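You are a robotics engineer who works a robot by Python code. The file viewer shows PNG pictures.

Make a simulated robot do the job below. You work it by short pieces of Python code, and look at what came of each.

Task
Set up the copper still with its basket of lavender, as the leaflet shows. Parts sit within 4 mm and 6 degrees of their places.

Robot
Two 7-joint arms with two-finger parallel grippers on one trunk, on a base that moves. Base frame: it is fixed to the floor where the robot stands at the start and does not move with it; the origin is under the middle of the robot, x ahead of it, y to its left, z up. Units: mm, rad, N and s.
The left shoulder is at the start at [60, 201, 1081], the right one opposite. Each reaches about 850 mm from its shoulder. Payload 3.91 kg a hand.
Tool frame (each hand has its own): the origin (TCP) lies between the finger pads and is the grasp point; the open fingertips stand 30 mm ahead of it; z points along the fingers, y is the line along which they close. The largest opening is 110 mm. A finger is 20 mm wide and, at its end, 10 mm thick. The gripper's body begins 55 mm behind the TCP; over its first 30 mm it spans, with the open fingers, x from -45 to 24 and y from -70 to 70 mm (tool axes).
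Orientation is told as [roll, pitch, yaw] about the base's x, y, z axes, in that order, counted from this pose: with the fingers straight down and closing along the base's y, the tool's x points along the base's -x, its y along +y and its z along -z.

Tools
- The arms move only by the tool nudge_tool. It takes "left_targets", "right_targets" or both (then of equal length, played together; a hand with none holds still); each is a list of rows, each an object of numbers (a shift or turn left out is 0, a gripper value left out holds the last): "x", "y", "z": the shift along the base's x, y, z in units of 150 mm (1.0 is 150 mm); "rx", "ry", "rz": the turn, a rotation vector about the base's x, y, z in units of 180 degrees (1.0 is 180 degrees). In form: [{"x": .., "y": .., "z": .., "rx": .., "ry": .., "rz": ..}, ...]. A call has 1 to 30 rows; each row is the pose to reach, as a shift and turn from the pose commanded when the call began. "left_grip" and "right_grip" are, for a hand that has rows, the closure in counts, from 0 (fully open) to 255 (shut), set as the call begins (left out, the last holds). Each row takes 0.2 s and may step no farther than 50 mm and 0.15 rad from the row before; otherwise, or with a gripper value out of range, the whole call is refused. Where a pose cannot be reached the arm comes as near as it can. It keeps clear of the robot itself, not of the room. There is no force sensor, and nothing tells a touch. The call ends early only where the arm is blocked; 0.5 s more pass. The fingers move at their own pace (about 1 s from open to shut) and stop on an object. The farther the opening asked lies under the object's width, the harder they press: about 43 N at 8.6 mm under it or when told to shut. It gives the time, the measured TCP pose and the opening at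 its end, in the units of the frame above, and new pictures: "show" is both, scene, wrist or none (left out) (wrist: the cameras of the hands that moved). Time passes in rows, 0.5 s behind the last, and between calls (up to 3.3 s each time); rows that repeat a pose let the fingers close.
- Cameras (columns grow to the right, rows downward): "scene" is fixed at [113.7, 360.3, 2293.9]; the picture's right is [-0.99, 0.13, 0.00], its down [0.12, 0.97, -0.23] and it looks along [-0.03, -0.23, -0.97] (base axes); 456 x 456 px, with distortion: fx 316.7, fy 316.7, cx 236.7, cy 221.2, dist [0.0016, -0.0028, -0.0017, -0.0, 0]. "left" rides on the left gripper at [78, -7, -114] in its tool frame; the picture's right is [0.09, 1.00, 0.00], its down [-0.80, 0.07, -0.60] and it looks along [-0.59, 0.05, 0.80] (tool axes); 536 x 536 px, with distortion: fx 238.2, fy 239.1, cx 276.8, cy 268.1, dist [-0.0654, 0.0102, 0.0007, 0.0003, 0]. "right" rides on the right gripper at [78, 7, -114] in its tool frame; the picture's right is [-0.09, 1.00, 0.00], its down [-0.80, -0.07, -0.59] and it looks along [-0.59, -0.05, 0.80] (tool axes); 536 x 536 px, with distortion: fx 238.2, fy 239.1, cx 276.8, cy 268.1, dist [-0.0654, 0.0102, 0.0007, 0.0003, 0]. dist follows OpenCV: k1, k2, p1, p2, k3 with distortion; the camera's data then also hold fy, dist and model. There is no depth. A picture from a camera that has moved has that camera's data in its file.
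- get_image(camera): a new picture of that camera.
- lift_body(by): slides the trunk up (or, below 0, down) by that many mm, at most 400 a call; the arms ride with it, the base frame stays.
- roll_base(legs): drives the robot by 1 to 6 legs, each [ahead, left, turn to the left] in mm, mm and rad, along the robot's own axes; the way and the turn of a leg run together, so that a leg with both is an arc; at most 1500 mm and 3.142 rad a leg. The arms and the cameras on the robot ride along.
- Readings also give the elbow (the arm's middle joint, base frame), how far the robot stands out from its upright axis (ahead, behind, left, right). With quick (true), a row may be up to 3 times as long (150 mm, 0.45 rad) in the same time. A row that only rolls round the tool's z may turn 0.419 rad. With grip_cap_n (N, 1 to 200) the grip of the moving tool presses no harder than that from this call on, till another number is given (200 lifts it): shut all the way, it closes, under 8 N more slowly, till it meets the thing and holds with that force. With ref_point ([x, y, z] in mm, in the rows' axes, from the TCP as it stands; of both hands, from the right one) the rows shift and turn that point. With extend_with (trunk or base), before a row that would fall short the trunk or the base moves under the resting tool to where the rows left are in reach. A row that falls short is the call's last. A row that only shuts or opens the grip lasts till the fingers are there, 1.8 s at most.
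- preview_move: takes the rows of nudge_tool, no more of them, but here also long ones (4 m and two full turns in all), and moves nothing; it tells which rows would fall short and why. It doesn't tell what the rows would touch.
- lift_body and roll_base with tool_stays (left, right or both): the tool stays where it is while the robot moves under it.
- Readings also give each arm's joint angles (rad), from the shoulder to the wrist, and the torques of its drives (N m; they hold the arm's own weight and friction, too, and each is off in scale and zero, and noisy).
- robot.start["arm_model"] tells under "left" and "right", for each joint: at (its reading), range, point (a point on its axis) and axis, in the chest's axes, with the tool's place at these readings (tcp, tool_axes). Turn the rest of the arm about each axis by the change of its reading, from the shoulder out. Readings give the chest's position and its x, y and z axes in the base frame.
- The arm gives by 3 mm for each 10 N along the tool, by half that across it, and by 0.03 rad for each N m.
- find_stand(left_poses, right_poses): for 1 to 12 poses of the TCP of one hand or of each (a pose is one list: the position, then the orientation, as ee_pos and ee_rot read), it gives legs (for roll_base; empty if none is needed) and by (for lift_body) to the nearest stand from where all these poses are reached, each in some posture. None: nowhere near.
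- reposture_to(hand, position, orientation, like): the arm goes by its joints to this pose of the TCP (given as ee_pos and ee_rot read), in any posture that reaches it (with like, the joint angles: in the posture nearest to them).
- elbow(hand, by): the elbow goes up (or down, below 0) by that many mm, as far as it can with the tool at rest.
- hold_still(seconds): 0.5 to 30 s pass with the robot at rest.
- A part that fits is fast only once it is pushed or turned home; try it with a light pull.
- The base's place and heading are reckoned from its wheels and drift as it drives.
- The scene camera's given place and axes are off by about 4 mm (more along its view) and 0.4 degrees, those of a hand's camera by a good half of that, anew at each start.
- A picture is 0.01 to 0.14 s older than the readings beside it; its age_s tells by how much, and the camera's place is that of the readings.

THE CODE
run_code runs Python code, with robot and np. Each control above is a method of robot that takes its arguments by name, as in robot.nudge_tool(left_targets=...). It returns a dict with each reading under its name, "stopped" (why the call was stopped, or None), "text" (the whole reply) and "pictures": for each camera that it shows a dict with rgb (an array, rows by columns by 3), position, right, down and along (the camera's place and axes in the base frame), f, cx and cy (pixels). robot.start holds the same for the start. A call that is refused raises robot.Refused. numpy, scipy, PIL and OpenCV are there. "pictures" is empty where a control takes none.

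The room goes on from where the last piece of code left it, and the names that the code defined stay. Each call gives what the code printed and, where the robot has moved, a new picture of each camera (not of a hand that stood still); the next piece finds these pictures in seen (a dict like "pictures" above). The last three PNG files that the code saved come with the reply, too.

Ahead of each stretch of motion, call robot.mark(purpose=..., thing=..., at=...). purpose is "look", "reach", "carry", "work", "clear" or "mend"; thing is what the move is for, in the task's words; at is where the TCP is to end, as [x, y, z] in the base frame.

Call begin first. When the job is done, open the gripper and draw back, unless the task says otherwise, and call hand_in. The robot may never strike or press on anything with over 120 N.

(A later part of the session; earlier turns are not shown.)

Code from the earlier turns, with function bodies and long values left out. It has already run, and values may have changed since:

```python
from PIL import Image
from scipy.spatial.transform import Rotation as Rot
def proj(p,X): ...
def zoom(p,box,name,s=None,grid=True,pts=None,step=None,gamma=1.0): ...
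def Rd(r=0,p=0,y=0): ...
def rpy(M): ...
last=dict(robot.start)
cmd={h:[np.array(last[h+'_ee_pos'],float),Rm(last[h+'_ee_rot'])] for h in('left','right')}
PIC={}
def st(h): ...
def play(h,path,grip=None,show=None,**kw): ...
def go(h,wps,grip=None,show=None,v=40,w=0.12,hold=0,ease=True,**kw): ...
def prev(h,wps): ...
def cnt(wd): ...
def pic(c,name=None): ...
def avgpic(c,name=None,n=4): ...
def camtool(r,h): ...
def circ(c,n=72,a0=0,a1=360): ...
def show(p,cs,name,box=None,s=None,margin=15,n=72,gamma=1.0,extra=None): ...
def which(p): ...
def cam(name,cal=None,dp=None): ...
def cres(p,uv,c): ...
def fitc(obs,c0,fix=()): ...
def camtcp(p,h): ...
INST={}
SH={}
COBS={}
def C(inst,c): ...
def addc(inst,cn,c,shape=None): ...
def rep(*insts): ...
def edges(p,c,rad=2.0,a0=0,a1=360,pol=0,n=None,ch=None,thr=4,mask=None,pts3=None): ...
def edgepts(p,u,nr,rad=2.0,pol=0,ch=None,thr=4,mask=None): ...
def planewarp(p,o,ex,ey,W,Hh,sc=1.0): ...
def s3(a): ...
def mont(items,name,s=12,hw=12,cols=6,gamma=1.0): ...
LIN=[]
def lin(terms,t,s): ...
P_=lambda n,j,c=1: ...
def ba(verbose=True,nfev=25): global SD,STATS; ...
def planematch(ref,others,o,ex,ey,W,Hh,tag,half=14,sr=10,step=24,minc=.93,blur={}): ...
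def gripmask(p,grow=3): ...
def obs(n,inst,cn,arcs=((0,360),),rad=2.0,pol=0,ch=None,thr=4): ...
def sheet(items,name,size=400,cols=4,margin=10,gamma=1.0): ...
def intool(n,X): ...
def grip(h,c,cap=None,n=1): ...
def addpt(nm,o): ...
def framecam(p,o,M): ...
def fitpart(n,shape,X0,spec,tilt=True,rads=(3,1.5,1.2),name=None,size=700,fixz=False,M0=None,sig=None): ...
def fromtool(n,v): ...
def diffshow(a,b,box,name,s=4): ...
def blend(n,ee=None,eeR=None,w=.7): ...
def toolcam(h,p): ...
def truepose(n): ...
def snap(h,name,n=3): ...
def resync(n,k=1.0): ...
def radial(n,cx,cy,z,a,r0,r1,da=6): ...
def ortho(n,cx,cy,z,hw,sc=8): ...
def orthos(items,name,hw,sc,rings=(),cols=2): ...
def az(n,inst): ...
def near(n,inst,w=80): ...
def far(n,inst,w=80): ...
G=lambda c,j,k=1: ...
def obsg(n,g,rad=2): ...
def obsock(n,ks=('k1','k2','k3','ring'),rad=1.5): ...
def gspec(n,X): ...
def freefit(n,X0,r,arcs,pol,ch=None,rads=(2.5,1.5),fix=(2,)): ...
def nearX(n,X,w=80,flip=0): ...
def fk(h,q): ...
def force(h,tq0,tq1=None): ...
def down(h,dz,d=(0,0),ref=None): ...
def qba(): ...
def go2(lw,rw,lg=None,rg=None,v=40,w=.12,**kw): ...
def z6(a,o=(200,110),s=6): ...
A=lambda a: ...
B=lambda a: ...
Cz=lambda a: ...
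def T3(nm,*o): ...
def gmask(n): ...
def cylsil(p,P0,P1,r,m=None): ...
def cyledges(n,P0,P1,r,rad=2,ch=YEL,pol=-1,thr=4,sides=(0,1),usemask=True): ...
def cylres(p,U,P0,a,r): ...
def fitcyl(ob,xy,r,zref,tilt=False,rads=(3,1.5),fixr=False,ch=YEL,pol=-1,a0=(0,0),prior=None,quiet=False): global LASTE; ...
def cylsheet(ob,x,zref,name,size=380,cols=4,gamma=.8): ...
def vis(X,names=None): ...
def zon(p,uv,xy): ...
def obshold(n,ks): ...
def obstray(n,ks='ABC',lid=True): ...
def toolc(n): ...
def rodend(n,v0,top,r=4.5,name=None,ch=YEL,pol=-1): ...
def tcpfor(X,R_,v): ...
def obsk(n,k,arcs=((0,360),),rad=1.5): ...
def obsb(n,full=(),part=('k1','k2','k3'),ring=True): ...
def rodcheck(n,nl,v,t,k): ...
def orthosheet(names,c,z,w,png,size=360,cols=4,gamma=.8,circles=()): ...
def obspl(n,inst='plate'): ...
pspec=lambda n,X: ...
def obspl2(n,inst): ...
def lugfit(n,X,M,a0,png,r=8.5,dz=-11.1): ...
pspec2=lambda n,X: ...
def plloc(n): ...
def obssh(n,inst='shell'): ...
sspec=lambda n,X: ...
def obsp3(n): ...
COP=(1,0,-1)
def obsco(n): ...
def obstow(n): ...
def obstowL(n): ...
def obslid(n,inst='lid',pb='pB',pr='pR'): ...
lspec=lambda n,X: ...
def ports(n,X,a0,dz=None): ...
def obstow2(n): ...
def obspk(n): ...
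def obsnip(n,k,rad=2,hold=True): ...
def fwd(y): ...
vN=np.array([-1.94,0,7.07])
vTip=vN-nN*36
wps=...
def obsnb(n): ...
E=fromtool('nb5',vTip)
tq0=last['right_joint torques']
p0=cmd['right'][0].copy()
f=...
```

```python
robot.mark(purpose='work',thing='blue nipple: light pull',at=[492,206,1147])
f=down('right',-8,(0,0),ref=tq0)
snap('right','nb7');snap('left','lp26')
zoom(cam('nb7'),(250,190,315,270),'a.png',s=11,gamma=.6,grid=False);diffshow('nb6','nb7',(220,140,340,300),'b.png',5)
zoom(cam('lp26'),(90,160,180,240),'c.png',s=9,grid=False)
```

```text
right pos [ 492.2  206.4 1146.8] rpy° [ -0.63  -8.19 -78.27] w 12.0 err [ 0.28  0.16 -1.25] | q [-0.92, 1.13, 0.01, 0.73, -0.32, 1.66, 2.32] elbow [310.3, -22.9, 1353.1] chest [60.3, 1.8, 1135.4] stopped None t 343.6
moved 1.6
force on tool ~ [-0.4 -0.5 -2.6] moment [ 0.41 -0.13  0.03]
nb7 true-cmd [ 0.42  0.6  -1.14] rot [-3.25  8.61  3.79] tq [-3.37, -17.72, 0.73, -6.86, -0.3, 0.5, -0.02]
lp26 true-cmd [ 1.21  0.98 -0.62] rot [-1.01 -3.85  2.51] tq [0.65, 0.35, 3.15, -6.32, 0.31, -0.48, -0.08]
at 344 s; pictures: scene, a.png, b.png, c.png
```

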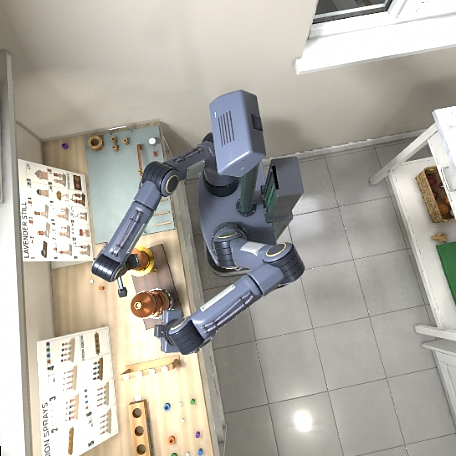

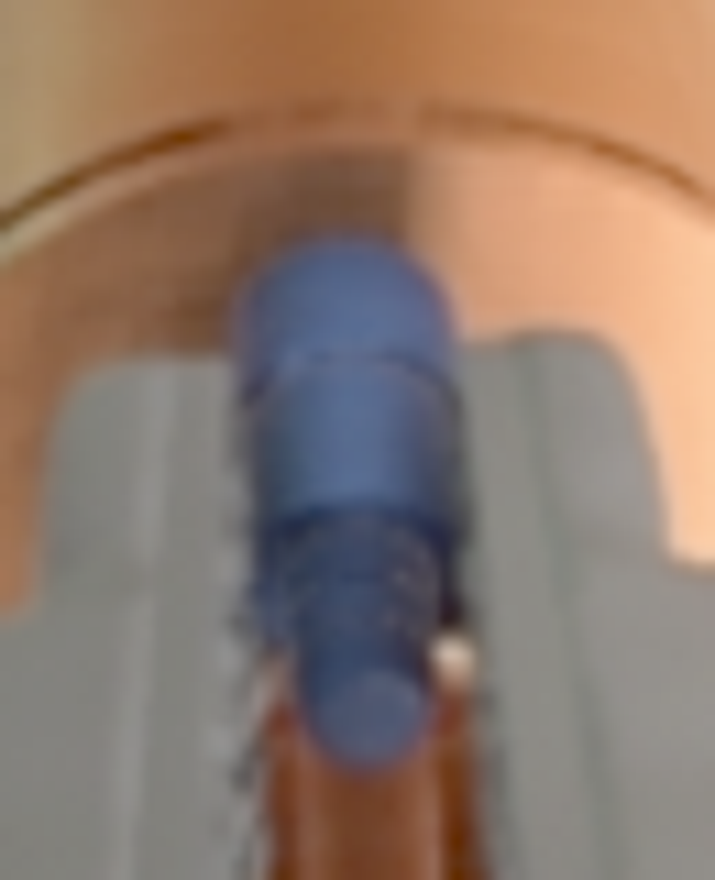

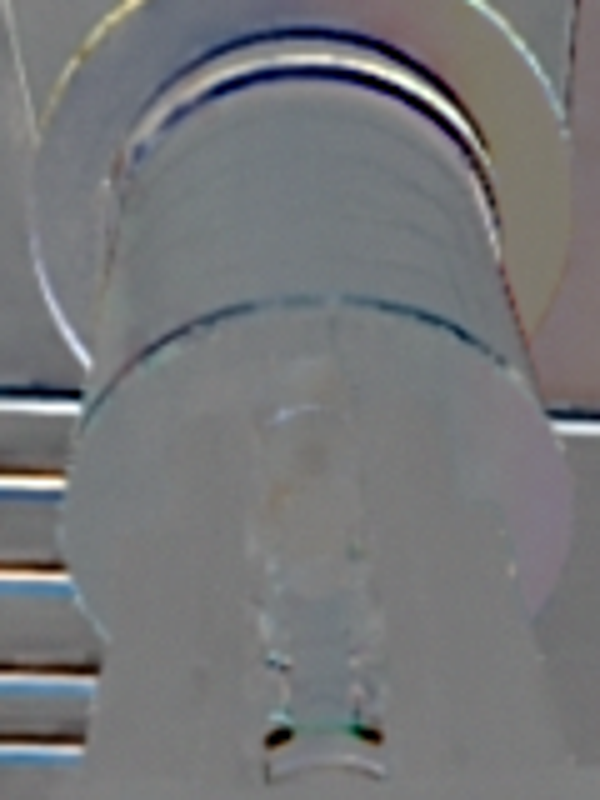

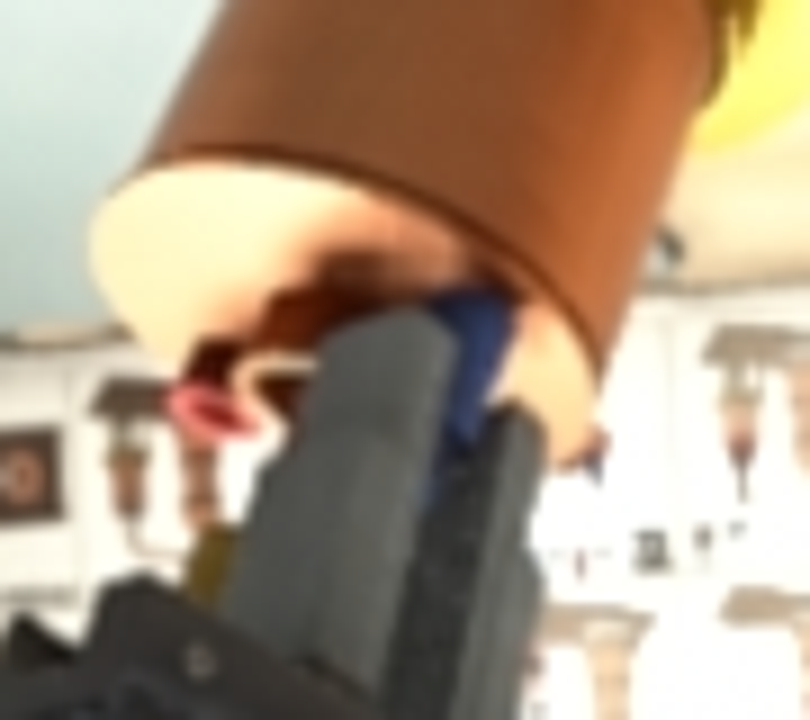

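```python
robot.mark(purpose='clear',thing='blue nipple',at=[450,205,1195])
f=down('right',3.2,(0,0),ref=tq0)
grip('right',cnt(26),cap=30)
snap('right','nb8')
TH=T3('dial',('nb4',(162,238.5)),('sh1',(215,69)),('sh3',(200,84)),('fn1',(64,268.5)))
INST['th']=['th',TH.copy()];SH[('th','face')]=np.array([0,17.]);SH[('th','bot')]=np.array([-12.,18.])
for it in range(2):
    for n in('nb4','nb1','sh1','sh2','sh3','fn1','fn3','nb2'): obs(n,'th','face',pol=-1,rad=3-it,arcs=((0,360),))
    qba()
rep('th')
sheet([(n,'th') for n in('nb4','nb2','sh1','sh3','fn1','fn3')],'a.png',size=450,cols=3,gamma=.8,margin=22)
```

```text
right pos [ 492.2  206.2 1146. ] rpy° [ -0.52  -8.19 -78.27] w 12.0 err [ 0.28 -0.04  1.15] | q [-0.92, 1.14, 0.01, 0.73, -0.32, 1.66, 2.32] elbow [307.8, -21.9, 1353.9] chest [60.1, 1.7, 1135.6] stopped None t 344.0
moved -0.8
force on tool ~ [ 0.3 -1.4  1.2] moment [0.45 0.11 0.06]
right pos [ 493.5  205.3 1145.5] rpy° [ -0.52  -8.25 -78.27] w 25.9 err [ 1.58 -0.94  0.65] | q [-0.92, 1.13, 0.01, 0.74, -0.32, 1.66, 2.32] elbow [309.7, -24.9, 1354.6] chest [60.2, 1.7, 1135.5] stopped None t 344.9
nb8 true-cmd [ 1.38 -0.42  0.44] rot [-3.75  6.73  4.04] tq [-3.79, -16.24, 1.0, -6.62, -0.05, 0.33, -0.03]
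dial [ 426.2  -399.34  900.37] [[0.5, 1.5], [-0.9, -0.0], [-0.8, 0.7], [1.3, -1.2]]
th xy [ 426.76 -399.28] sd [0.17 0.2 ] {'face': (902.1, 15.6), 'bot': (890.1, 18.0)}
at 345 s; pictures: scene, right, a.png
```

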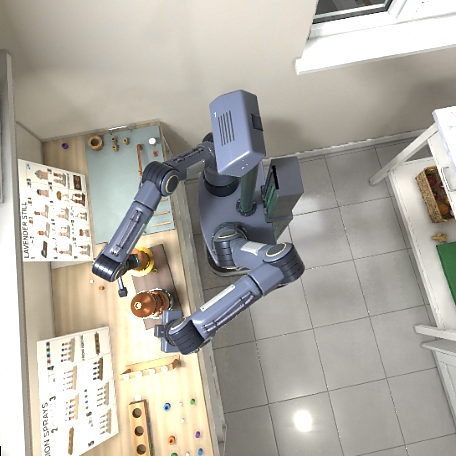

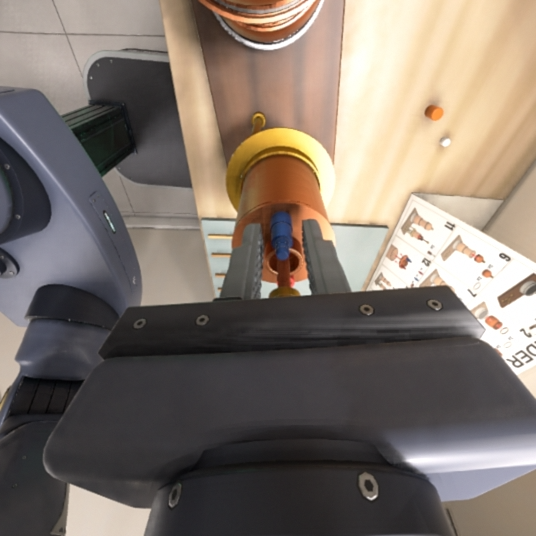

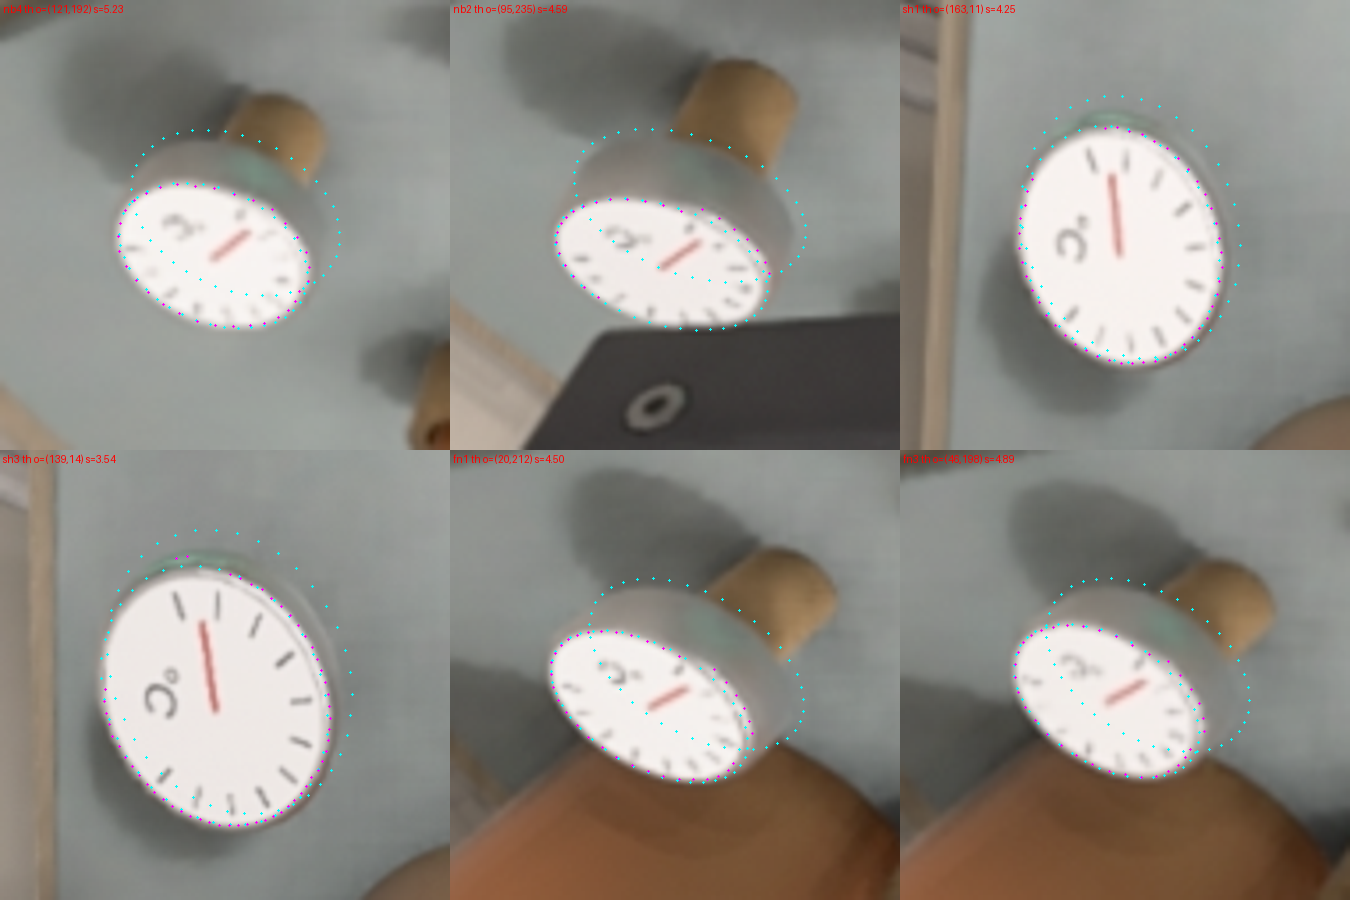

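```python
NRc=INST['nR'][1][:2].copy();Rn=Rd(0,-12,20);GN=NRc-5.1*fwd(20);p0=cmd['right'][0].copy()
robot.mark(purpose='reach',thing='red nipple',at=[*GN,906.9])
wps=[(p0+[0,1,36],None,12),([445,208,1190],None,20),([405,90,1185],Rd(0,-9,-58),32),([410,-170,1070],Rd(0,-11,0),38),([GN[0],GN[1]+12,990],Rn,32),([*GN,945],Rn,18)]
prev('right',wps+[([*GN,906.9],Rn)])
r=go('right',wps)
snap('right','nr1');snap('left','lp27');obsnip('nr1','nR',3);obs('nr1','th','face',pol=-1,rad=3);qba();obsnip('nr1','nR');qba();print(truepose('nr1')[0]-cmd['right'][0])
sheet([('nr1','nR')],'a.png',size=450,gamma=.75,margin=6)
zoom(cam('lp27'),(85,160,175,250),'b.png',s=9,grid=False)
```

```text
every row is in reach
right pos [ 417.4 -344.7  945. ] rpy° [ -0.11 -12.38  19.94] w 25.9 err [-1.2   1.84  0.  ] | q [0.39, 0.35, -0.14, 2.18, -0.28, 0.31, -0.65] elbow [225.5, -352.2, 1419.0] chest [60.8, 0.3, 1136.3] stopped None t 351.5
nr1 true-cmd [-1.67  0.99  0.06] rot [-0.15 -6.11 -2.32] tq [-2.68, -8.89, 1.28, -2.51, 0.0, -0.12, 0.07]
lp27 true-cmd [ 0.4  -0.74  0.72] rot [-0.54 -4.66  1.48] tq [0.32, 0.2, 3.14, -6.41, 0.25, -0.46, -0.11]
[-1.51  0.56  0.1 ]
at 352 s; pictures: scene, right, a.png, b.png
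```

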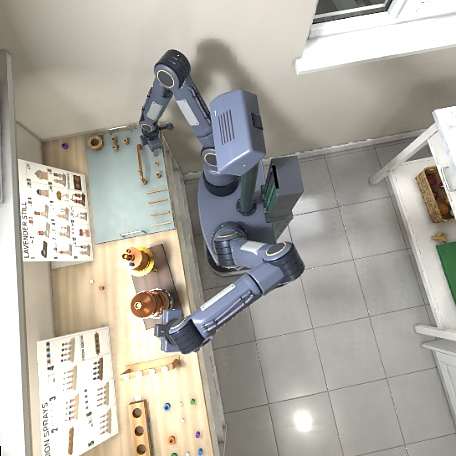

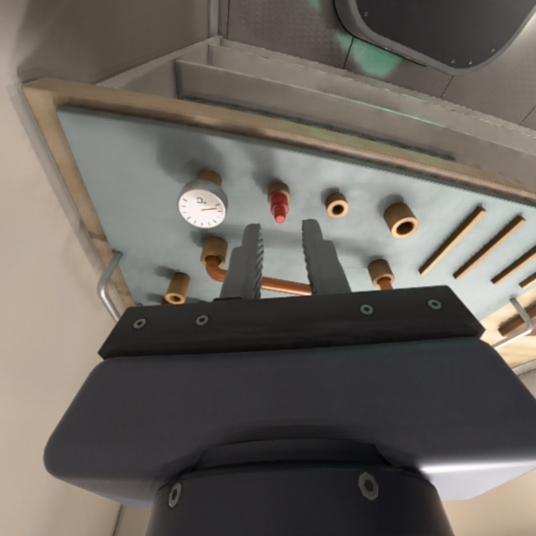

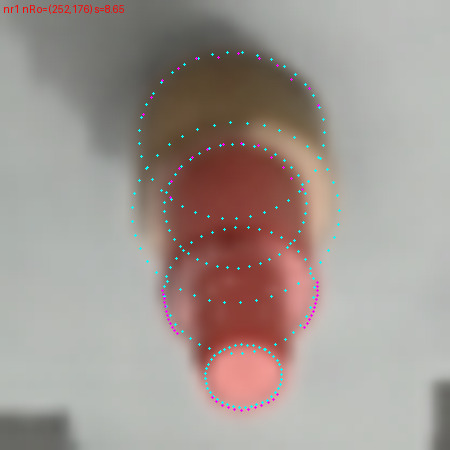

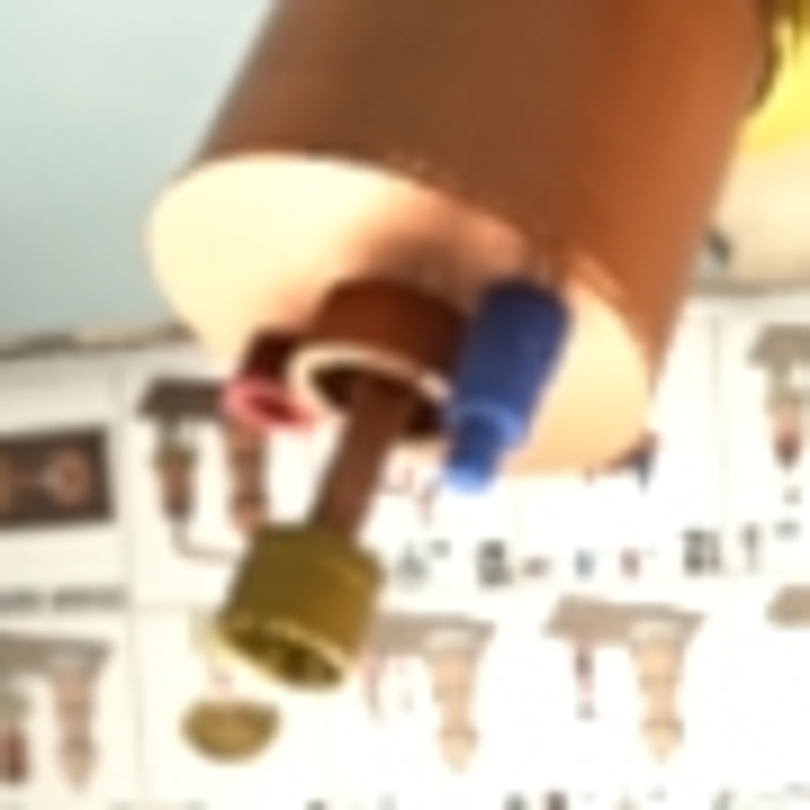

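```python
resync('nr1',.7);NRc=INST['nR'][1][:2].copy();GN=NRc-5.1*fwd(20)
r=go('right',[([*GN,925],Rn,12),([*GN,907.2],Rn,9)])
snap('right','nr2');obsnip('nr2','nR');obs('nr2','th','face',pol=-1,rad=3);qba()
off=intool('nr2',[*NRc,882]);print('nipple in tool',off,'want',(np.r_[NRc,882]-np.r_[GN,907.2])@Rn,truepose('nr2')[0])
if abs(off[1])<1.4 and abs(off[2]-25.5)<2:
    grip('right',255,cap=14)
    snap('right','nr3');obs('nr3','th','face',pol=-1,rad=3);obs('nr3','nR','hbot',arcs=near('nr3','nR',60),pol=-1,rad=2,ch=COP);qba()
    vN=intool('nr3',INST['nR'][1]);print(vN);vN[1]=0;nN=np.array([0,0,1.])@truepose('nr3')[1]
    q=cam('nr3');X=fromtool('nr3',vN)
    u=np.vstack([proj(q,circ([*X[:2],X[2]+dz,r_],24)) for dz,r_ in((0,3.2),(-12.1,6.5),(-25.2,6.5))])
    zoom(q,(255,200,310,265),'a.png',s=14,gamma=.7,pts=u,grid=False)
```

```text
resync [-1.06  0.39  0.07] [-0.48 -6.   -1.91]
right pos [ 421.3 -346.8  906.9] rpy° [ -0.11 -12.38  19.94] w 25.9 err [ 2.71 -0.31 -0.3 ] | q [0.42, 0.48, -0.16, 2.17, -0.29, 0.19, -0.66] elbow [261.1, -362.6, 1394.6] chest [60.9, 0.3, 1136.3] stopped None t 353.1
nr2 true-cmd [ 1.69 -0.27 -0.17] rot [ 0.22 -6.12 -1.71] tq [-2.48, -9.67, 1.21, -1.73, -0.01, -0.1, 0.01]
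nipple in tool [ 1.81  0.82 25.23] want [ 0.25 -0.   25.71] [ 420.23 -346.7   907.04]
right pos [ 420.9 -346.4  906.9] rpy° [ -0.06 -12.15  19.88] w 11.9 err [ 2.31  0.09 -0.3 ] | q [0.42, 0.48, -0.16, 2.17, -0.29, 0.2, -0.65] elbow [261.8, -365.6, 1397.9] chest [60.9, 0.3, 1136.3] stopped None t 354.7
nr3 true-cmd [ 1.41  0.05 -0.32] rot [-0.36 -2.35 -2.19] tq [-2.75, -9.96, 1.37, -2.04, 0.07, 0.11, 0.06]
[-2.23  0.04  8.08]
at 355 s; pictures: scene, right, a.png
```

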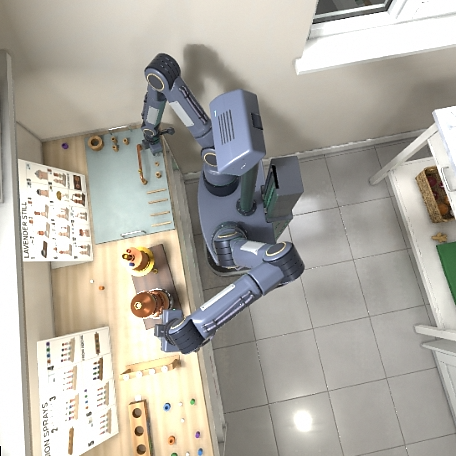

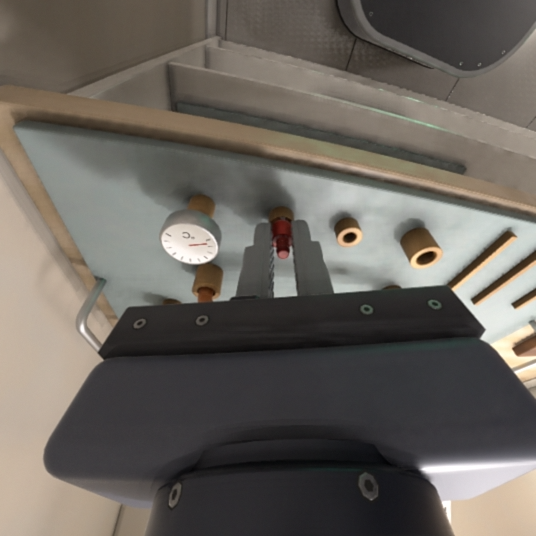

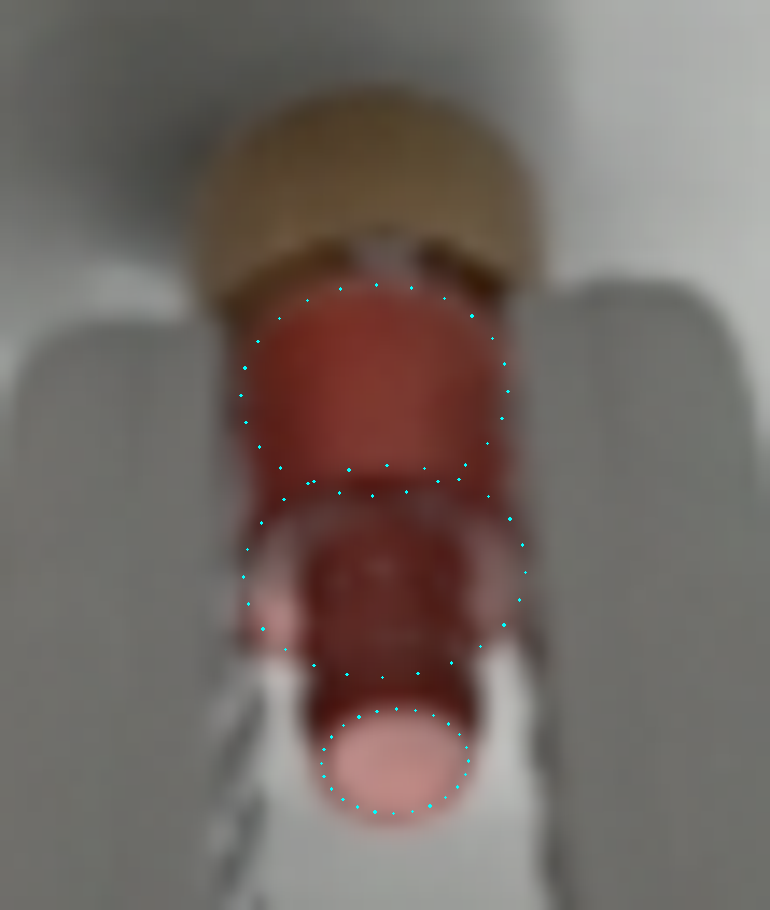

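```python
robot.mark(purpose='carry',thing='red nipple into the red port',at=[504,148,1146])
vTip=vN-nN*36;t4,R4=truepose('nr3');Rp=Rot.from_rotvec([0,0,np.radians(81.5)]).as_matrix()@R4
PR=2*INST['lid2'][1][:2]-INST['pB2'][1][:2];tg=tcpfor([*PR,1112.5+4.8],Rp,vTip);print(PR,tg,rpy(Rp))
p0=cmd['right'][0].copy()
wps=[(p0+[0,0,18],None,8),(p0+[0,8,70],None,20),([455,-130,1100],Rd(0,-12,62),34),([495,70,1190],Rd(0,-12,98),32),([tg[0]+2,tg[1]-9,1182],Rp,20),(tg+[0,-1,10],Rp,9),(tg,Rp,7)]
prev('right',wps)
r=go('right',wps)
snap('right','nr4');snap('left','lp28')
zoom(cam('nr4'),(200,130,360,300),'a.png',s=6,gamma=.8)
zoom(cam('lp28'),(70,150,180,260),'b.png',s=8)
```

```text
[502.59 151.54] [ 503.35  147.73 1160.73] [-0.   -0.21  1.77]
every row is in reach
right pos [ 505.7  146.8 1160.8] rpy° [  0.17 -11.92 101.53] w 11.7 err [ 2.35 -0.93  0.07] | q [-0.54, 0.86, 0.39, 1.15, -0.37, 1.34, -0.82] elbow [341.0, -152.3, 1390.6] chest [61.3, -0.2, 1136.1] stopped None t 361.1
nr4 true-cmd [ 1.99 -1.32  0.04] rot [-3.93  2.51  2.92] tq [-4.1, -14.08, 3.36, -6.07, 0.24, 0.06, 0.02]
lp28 true-cmd [ 0.14  0.92 -1.27] rot [-0.52 -4.71  2.55] tq [0.07, 0.26, 2.82, -6.21, 0.29, -0.46, -0.07]
at 361 s; pictures: scene, right, a.png, b.png
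```

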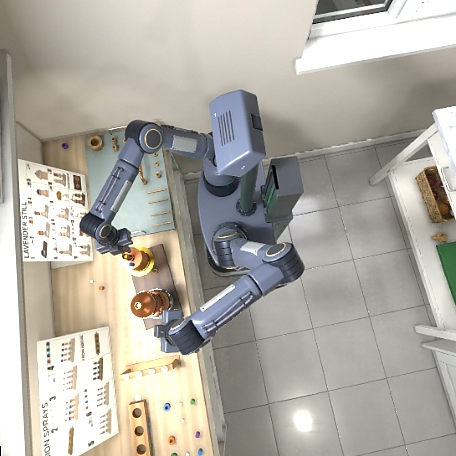

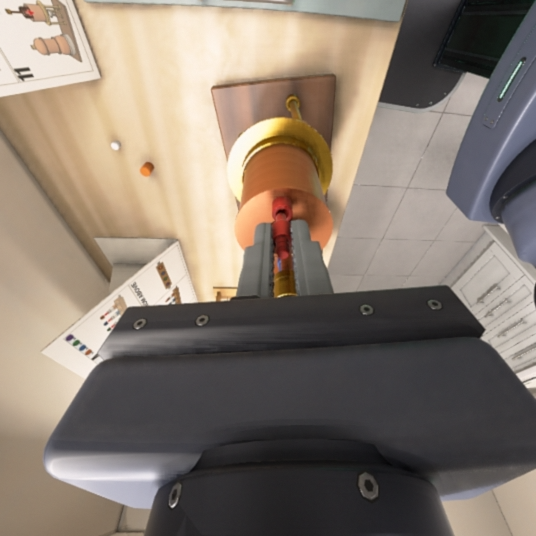

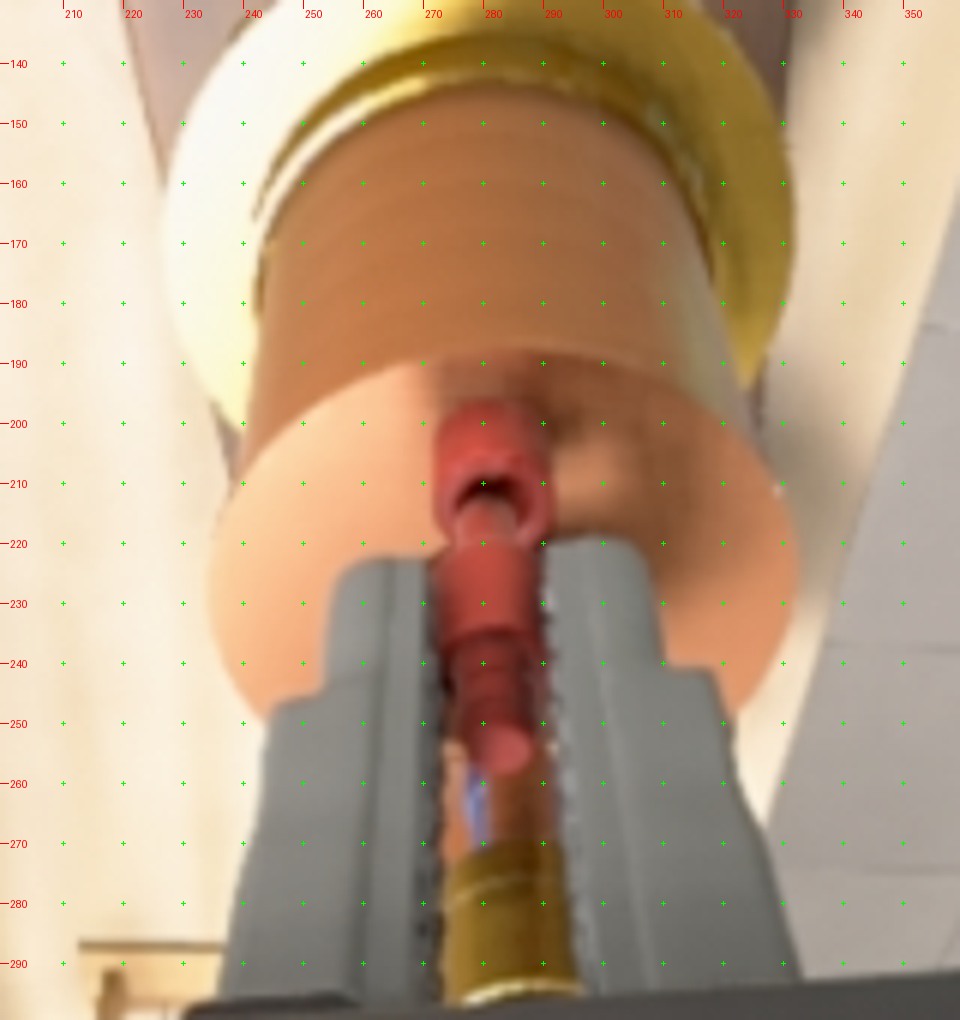

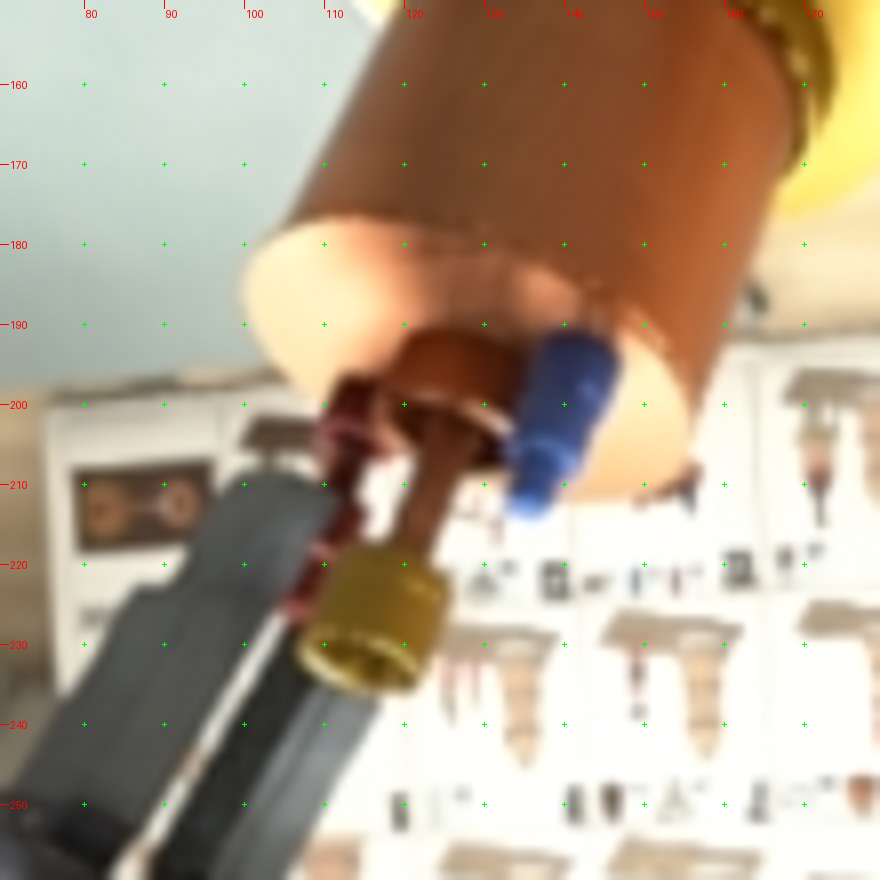

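```python
INST['lid3']=['lid',INST['lid2'][1].copy()];INST['pR3']=[INST['pR'][0],np.r_[PR,INST['pB2'][1][2]]+[1,0,0]]
LIN.append(([(('in','lid3'),2,1.),(('in','lid2'),2,-1.)],0.,.15));LIN.append(([(('in','pR3'),2,1.),(('in','pB2'),2,-1.)],0.,.15))
obspk('nr4');obstowL('lp28');obstowL('lp27');qba()
for it in range(2):
    a=az('nr4','lid3');obs('nr4','lid3','out',arcs=((a+10,a+100),(a-100,a-10)),pol=0,rad=2)
    obs('nr4','pR3','in',arcs=near('nr4','pR3',100),pol=1,rad=1.5)
    obs('lp27','lid3','out',arcs=near('lp27','lid3',100),pol=-1,rad=2);obs('lp27','lid3','hin',pol=1,rad=1.5,arcs=near('lp27','lid3',80));obs('lp27','pR3','in',pol=1,rad=1.2)
    a=az('nb8','plate3');obs('nb8','plate3','out',arcs=((a-100,a+100),),pol=0,rad=2);a=az('nb8','lid3');obs('nb8','lid3','out',arcs=((a+10,a+90),(a-90,a-10)),pol=0,rad=2)
    qba()
rep('lid3','pR3');d=INST['lid3'][1]-INST['pR3'][1];print('az',np.degrees(np.arctan2(d[1],d[0])),np.linalg.norm(d[:2]))
E=fromtool('nr4',vTip);print('tip',E,'top',fromtool('nr4',vN),'port',C('pR3','in'))
for n,png,box,s in(('nr4','a.png',(258,190,303,235),18),('lp28','b.png',(97,187,132,227),20)):
    p=cam(n);u=np.vstack([proj(p,circ(C('pR3',c),30)) for c in('in','out')]+[proj(p,circ([*E,3.5],20))])
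    zoom(p,box,png,s=s,pts=u,grid=False,gamma=.6)
```

```text
lid3 xy [498.07 176.39] sd [0.19 0.25] {'out': (1100.9, 41.0), 'hub': (1116.9, 14.2), 'hin': (1116.8, 11.5)}
pR3 xy [503.45 150.38] sd [0.21 0.29] {'out': (1112.9, 7.0), 'in': (1112.9, 4.7)}
az 101.69867737758615 26.563344125269445
tip [ 504.24  150.44 1117.3 ] top [ 504.36  150.55 1153.3 ] port [ 503.45  150.38 1112.85    4.67]
at 361 s; pictures: a.png, b.png
```

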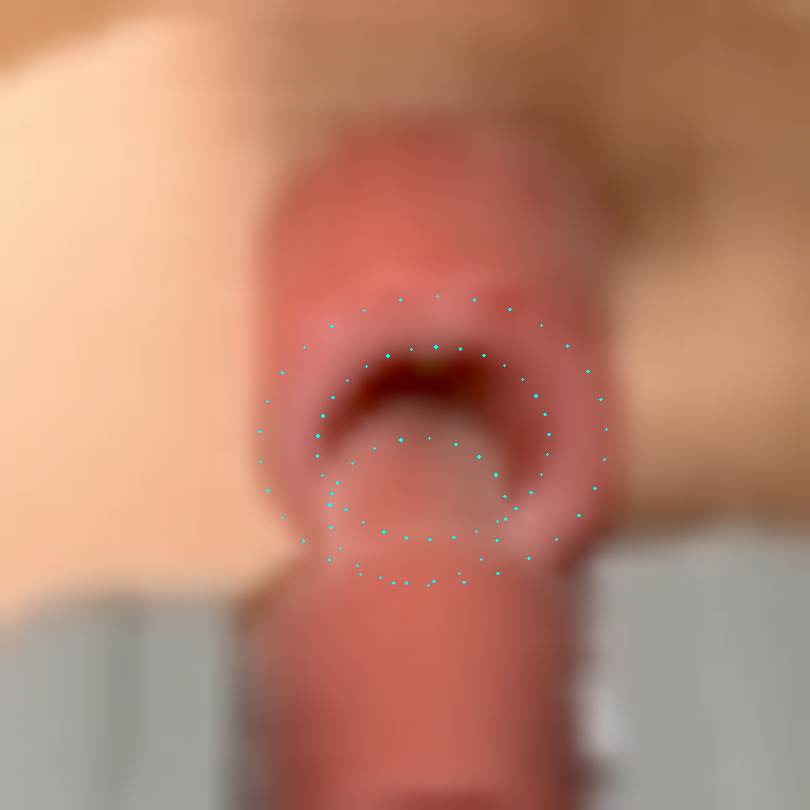

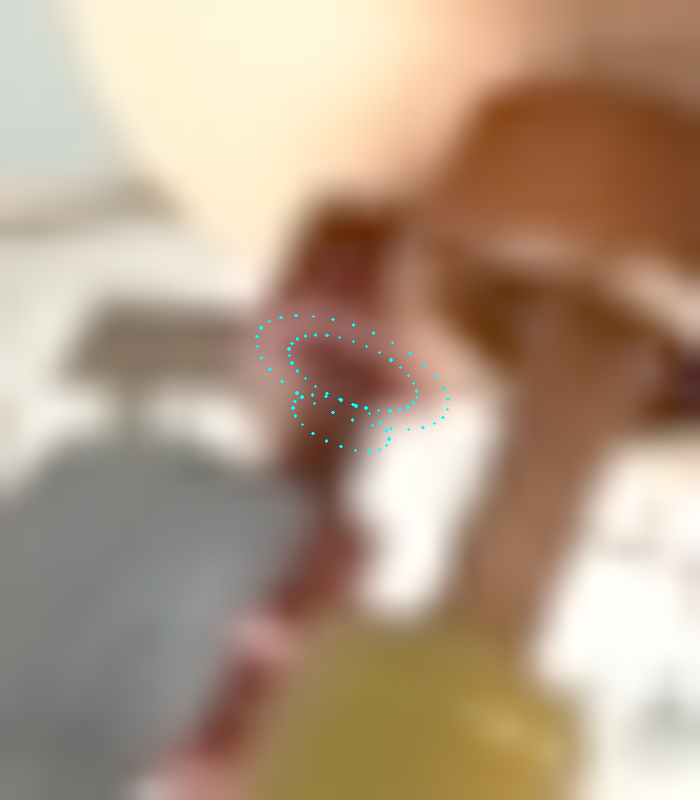

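```python
tiles=[]
for n,v,nn in(('nb4',np.array([-1.94,0,7.07]),np.array([0,0,1.])@truepose('nb3')[1]),('nb5',np.array([-1.94,0,7.07]),np.array([0,0,1.])@truepose('nb3')[1]),('nr3',vN,nN),('nr4',vN,nN)):
    q=toolc(n);e1=np.cross(nn,[0,1,0]);e1/=np.linalg.norm(e1);e2=np.cross(nn,e1);th=np.linspace(0,2*np.pi,24)[:,None]
    u=np.vstack([proj(q,v-nn*dz+r_*(np.cos(th)*e1+np.sin(th)*e2)) for dz,r_ in((0,3.2),(12.1,6.5),(25.2,6.5),(37.2,3.5))])
    zoom(q,(268,205,296,265),'t.png',s=14,gamma=.65,pts=u,grid=False);tiles.append(Image.open('t.png').copy())
o=Image.new('RGB',(392*4,840))
for i,t in enumerate(tiles): o.paste(t,(392*i,0))
o.save('a.png')
```

```text
at 361 s; pictures: t.png, a.png
```

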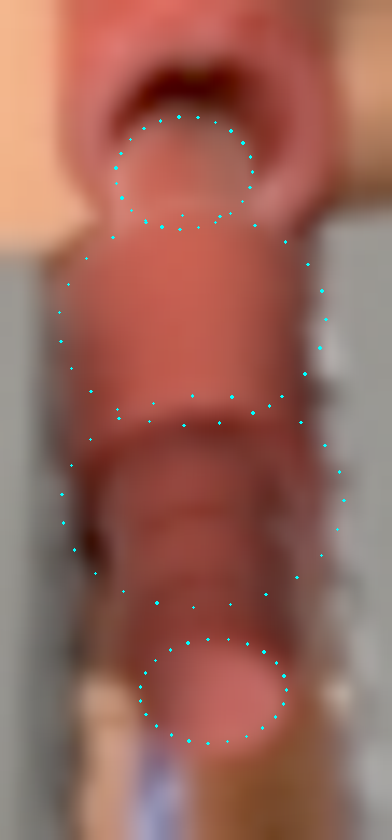

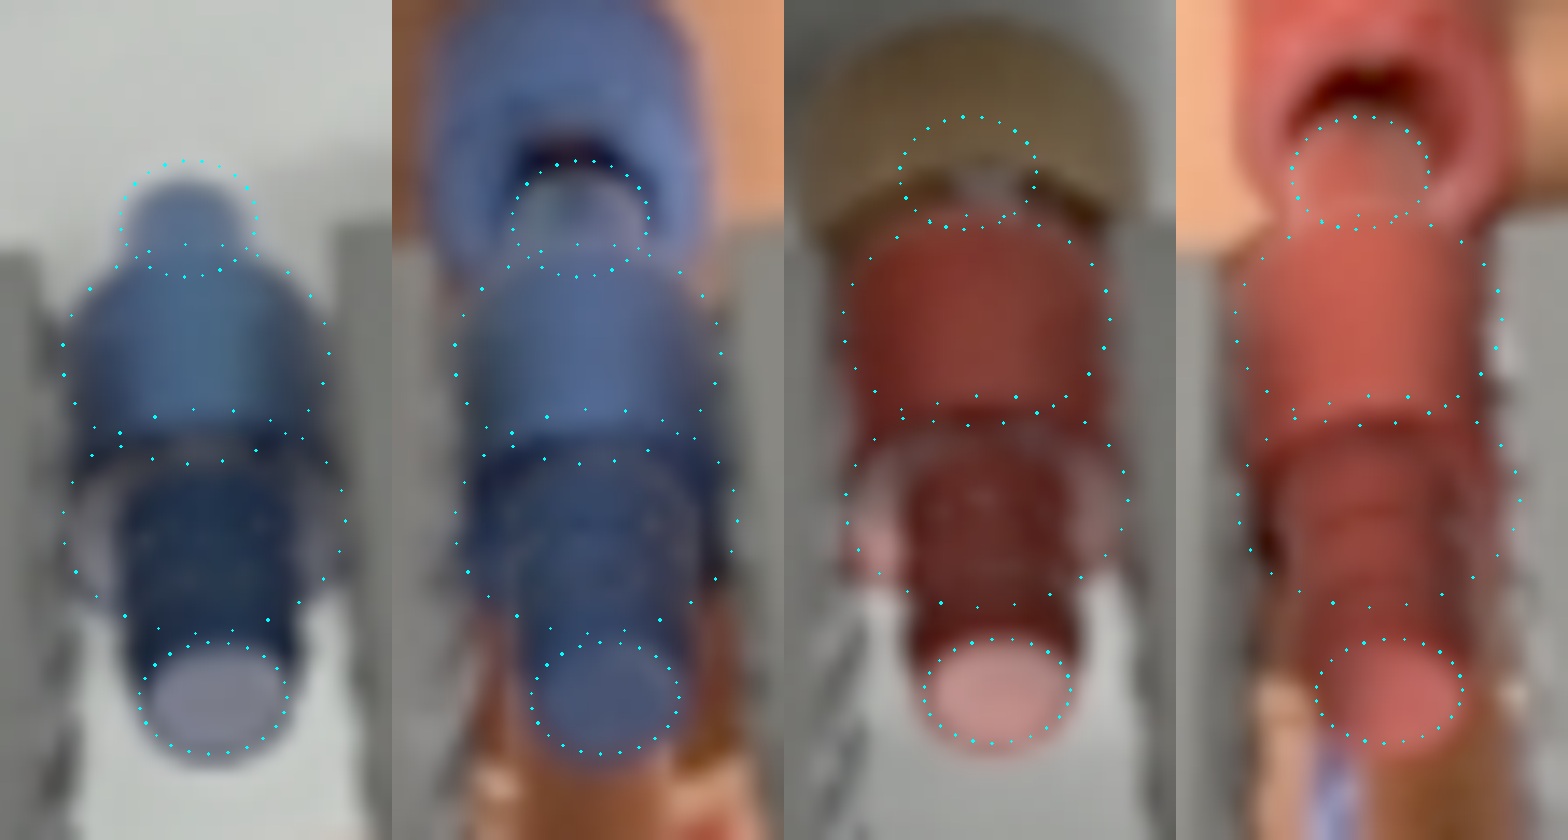

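```python
tq0=last['right_joint torques'];p0=cmd['right'][0].copy()
r=go('right',[(p0+[-.9,.7,-1.5],None,2),(p0+[-.9,.7,-10],None,4.5)],ease=False);f=force('right',tq0)
if f[2]<4:
    robot.mark(purpose='work',thing='red nipple: press home',at=[504,148,1146])
    f=down('right',10.5,(0,-.2),ref=tq0)
snap('right','nr5');obspk('nr5');qba()
print('tip',fromtool('nr5',vTip),'top',fromtool('nr5',vN))
zoom(cam('nr5'),(250,190,315,270),'a.png',s=11,gamma=.6,grid=False);diffshow('nr4','nr5',(220,140,340,300),'b.png',5)
```

```text
right pos [ 503.8  148.5 1150.3] rpy° [  0.17 -11.92 101.53] w 11.7 err [ 1.35  0.07 -0.43] | q [-0.54, 0.86, 0.39, 1.17, -0.37, 1.31, -0.82] elbow [340.7, -152.6, 1388.7] chest [61.3, -0.1, 1136.1] stopped None t 362.1
force on tool ~ [1.7 1.2 0.9] moment [-0.38  0.39  0.13]
right pos [ 502.2  148.7 1146.7] rpy° [ -0.23 -12.49 101.64] w 11.7 err [-0.25  0.47  6.47] | q [-0.53, 0.86, 0.39, 1.19, -0.37, 1.28, -0.82] elbow [343.1, -152.6, 1388.3] chest [61.0, 0.2, 1136.5] stopped None t 362.8
moved -3.6
force on tool ~ [ 2.3  2.  13.1] moment [-0.5   0.47  0.12]
nr5 true-cmd [-0.01 -0.18  6.46] rot [ 5.97 -2.36  3.08] tq [-2.26, -8.94, 1.45, -1.75, -0.11, 0.34, 0.02]
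tip [ 502.63  151.46 1103.05] top [ 502.54  151.29 1139.05]
at 363 s; pictures: scene, right, a.png, b.png
```

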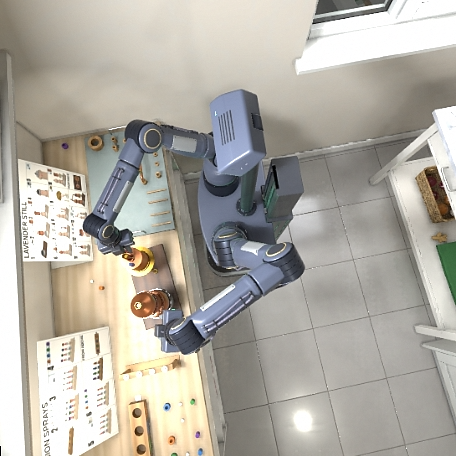

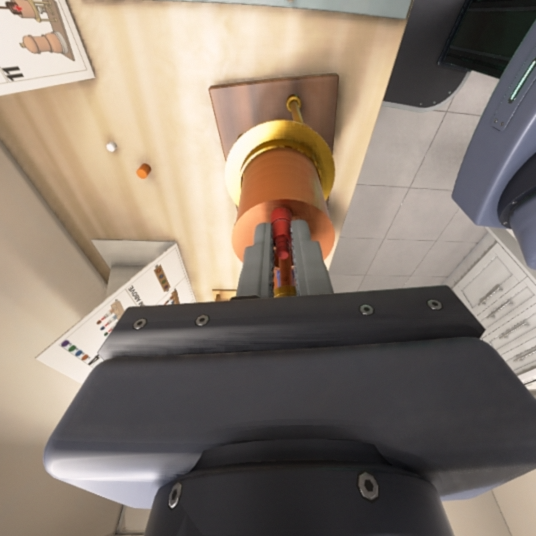

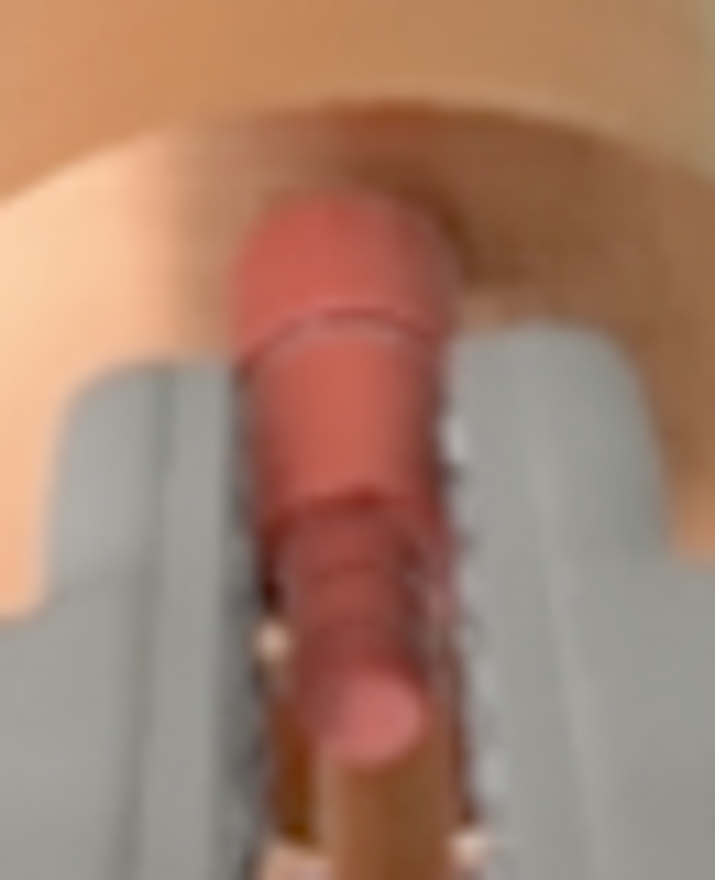

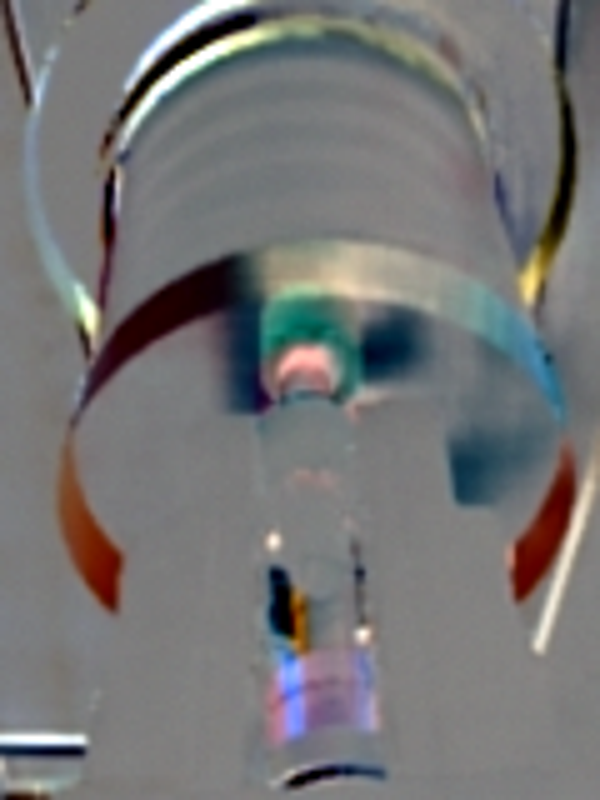

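```python
import inspect
robot.mark(purpose="work",thing="red nipple: light pull to check",at=[502.3,149,1149])
down('right',-8.5,ref=tq0)
snap('right','nr6');snap('left','nr6L');avgpic('scene','nr6S')
```

```text
right pos [ 503.9  147.3 1149.2] rpy° [  0.06 -12.03 101.53] w 11.6 err [ 1.45 -0.93  0.47] | q [-0.54, 0.86, 0.39, 1.18, -0.37, 1.3, -0.82] elbow [340.0, -154.5, 1385.2] chest [60.7, 1.0, 1137.2] stopped None t 363.6
moved 2.5
force on tool ~ [-0.5 -1.1 -0.2] moment [ 0.31 -0.02  0.02]
nr6 true-cmd [ 1.38 -1.45  0.23] rot [-2.36  1.09  2.99] tq [-4.65, -13.82, 3.1, -6.26, 0.15, 0.08, 0.06]
nr6L true-cmd [-0.37  0.86 -0.34] rot [-0.55 -4.13  2.01] tq [0.28, 0.54, 3.01, -6.54, 0.29, -0.46, -0.07]
at 364 s; pictures: scene
```

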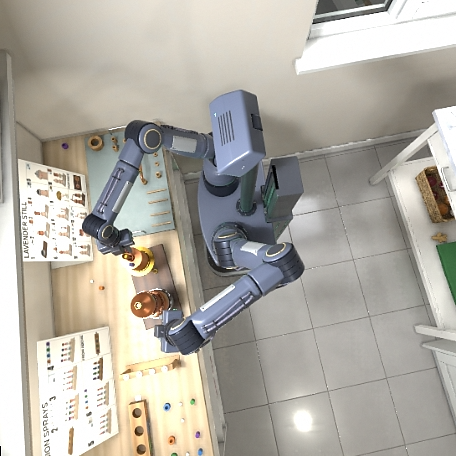

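```python
for n in ['nr6']:
    obstow2(n)
obstowL('nr6L')
qba()
print([k for k in COBS if k[0] in('nr4','nr5','lp28')])
print({k:v for k,v in SH.items() if k[0] in('lid','port','nip','coil','dome','th') or k[0]==INST['pR3'][0] or k[0]==INST['nR'][0]})
a=PIC['nr5']['rgb'];b=PIC['nr6']['rgb']
Image.fromarray(np.hstack([a,b])).resize((1608,804),Image.BICUBIC).save('a.png')
a=PIC['lp28']['rgb'];b=PIC['nr6L']['rgb']
u=proj(cam('nr6L'),np.array([[497,178,1100.]]))[0].astype(int);print(u)
box=(u[0]-50,u[1]-70,u[0]+50,u[1]+50)
diffshow('lp28','nr6L',box,'b.png',s=7)
zoom(PIC['nr6L'],box,'c.png',s=7,grid=False)
```

```text
[('nr4', 'plate3', 'out'), ('nr4', 'k1', 'out'), ('nr4', 'k1', 'in'), ('lp28', 'k1', 'out'), ('lp28', 'k1', 'in'), ('lp28', 'k2', 'out'), ('lp28', 'k2', 'in'), ('lp28', 'k3', 'out'), ('lp28', 'k3', 'in'), ('lp28', 'plate3', 'out'), ('nr4', 'lid3', 'out'), ('nr4', 'pR3', 'in'), ('nr5', 'plate3', 'out'), ('nr5', 'k1', 'out'), ('nr5', 'k1', 'in')]
{('dome', 'top'): array([ 0.44, 10.47]), ('dome', 'bb'): array([-14.98,  11.44]), ('dome', 'foot'): array([-87.42,  44.8 ]), ('dome', 'in'): array([0.  , 8.91]), ('lid', 'out'): array([ 0., 41.]), ('lid', 'hub'): array([16. , 14.2]), ('lid', 'hin'): array([15.99, 11.49]), ('port', 'out'): array([0., 7.]), ('port', 'in'): array([0.  , 4.67]), ('coil', 'disc'): array([ 0.  , 35.73]), ('coil', 'hold'): array([-29.03,  33.78]), ('coil', 'stop'): array([167.26,   9.6 ]), ('coil', 'sbot'): array([147.26,   9.6 ]), ('nip', 'top'): array([0.  , 3.21]), ('nip', 'sh'): array([-12.06,   6.56]), ('nip', 'base'): array([-25.44,   6.54]), ('nip', 'htop'): array([-24. ,   9.5]), ('nip', 'hbot'): array([-37.45,   8.92]), ('th', 'face'): array([ 0. , 15.6]), ('th', 'bot'): array([-12.,  18.])}
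129
Traceback (most recent call last):
  File "code197", line 11, in <module>
    box=(u[0]-50,u[1]-70,u[0]+50,u[1]+50)
         ~^^^
IndexError: invalid index to scalar variable.
at 364 s; pictures: a.png
```

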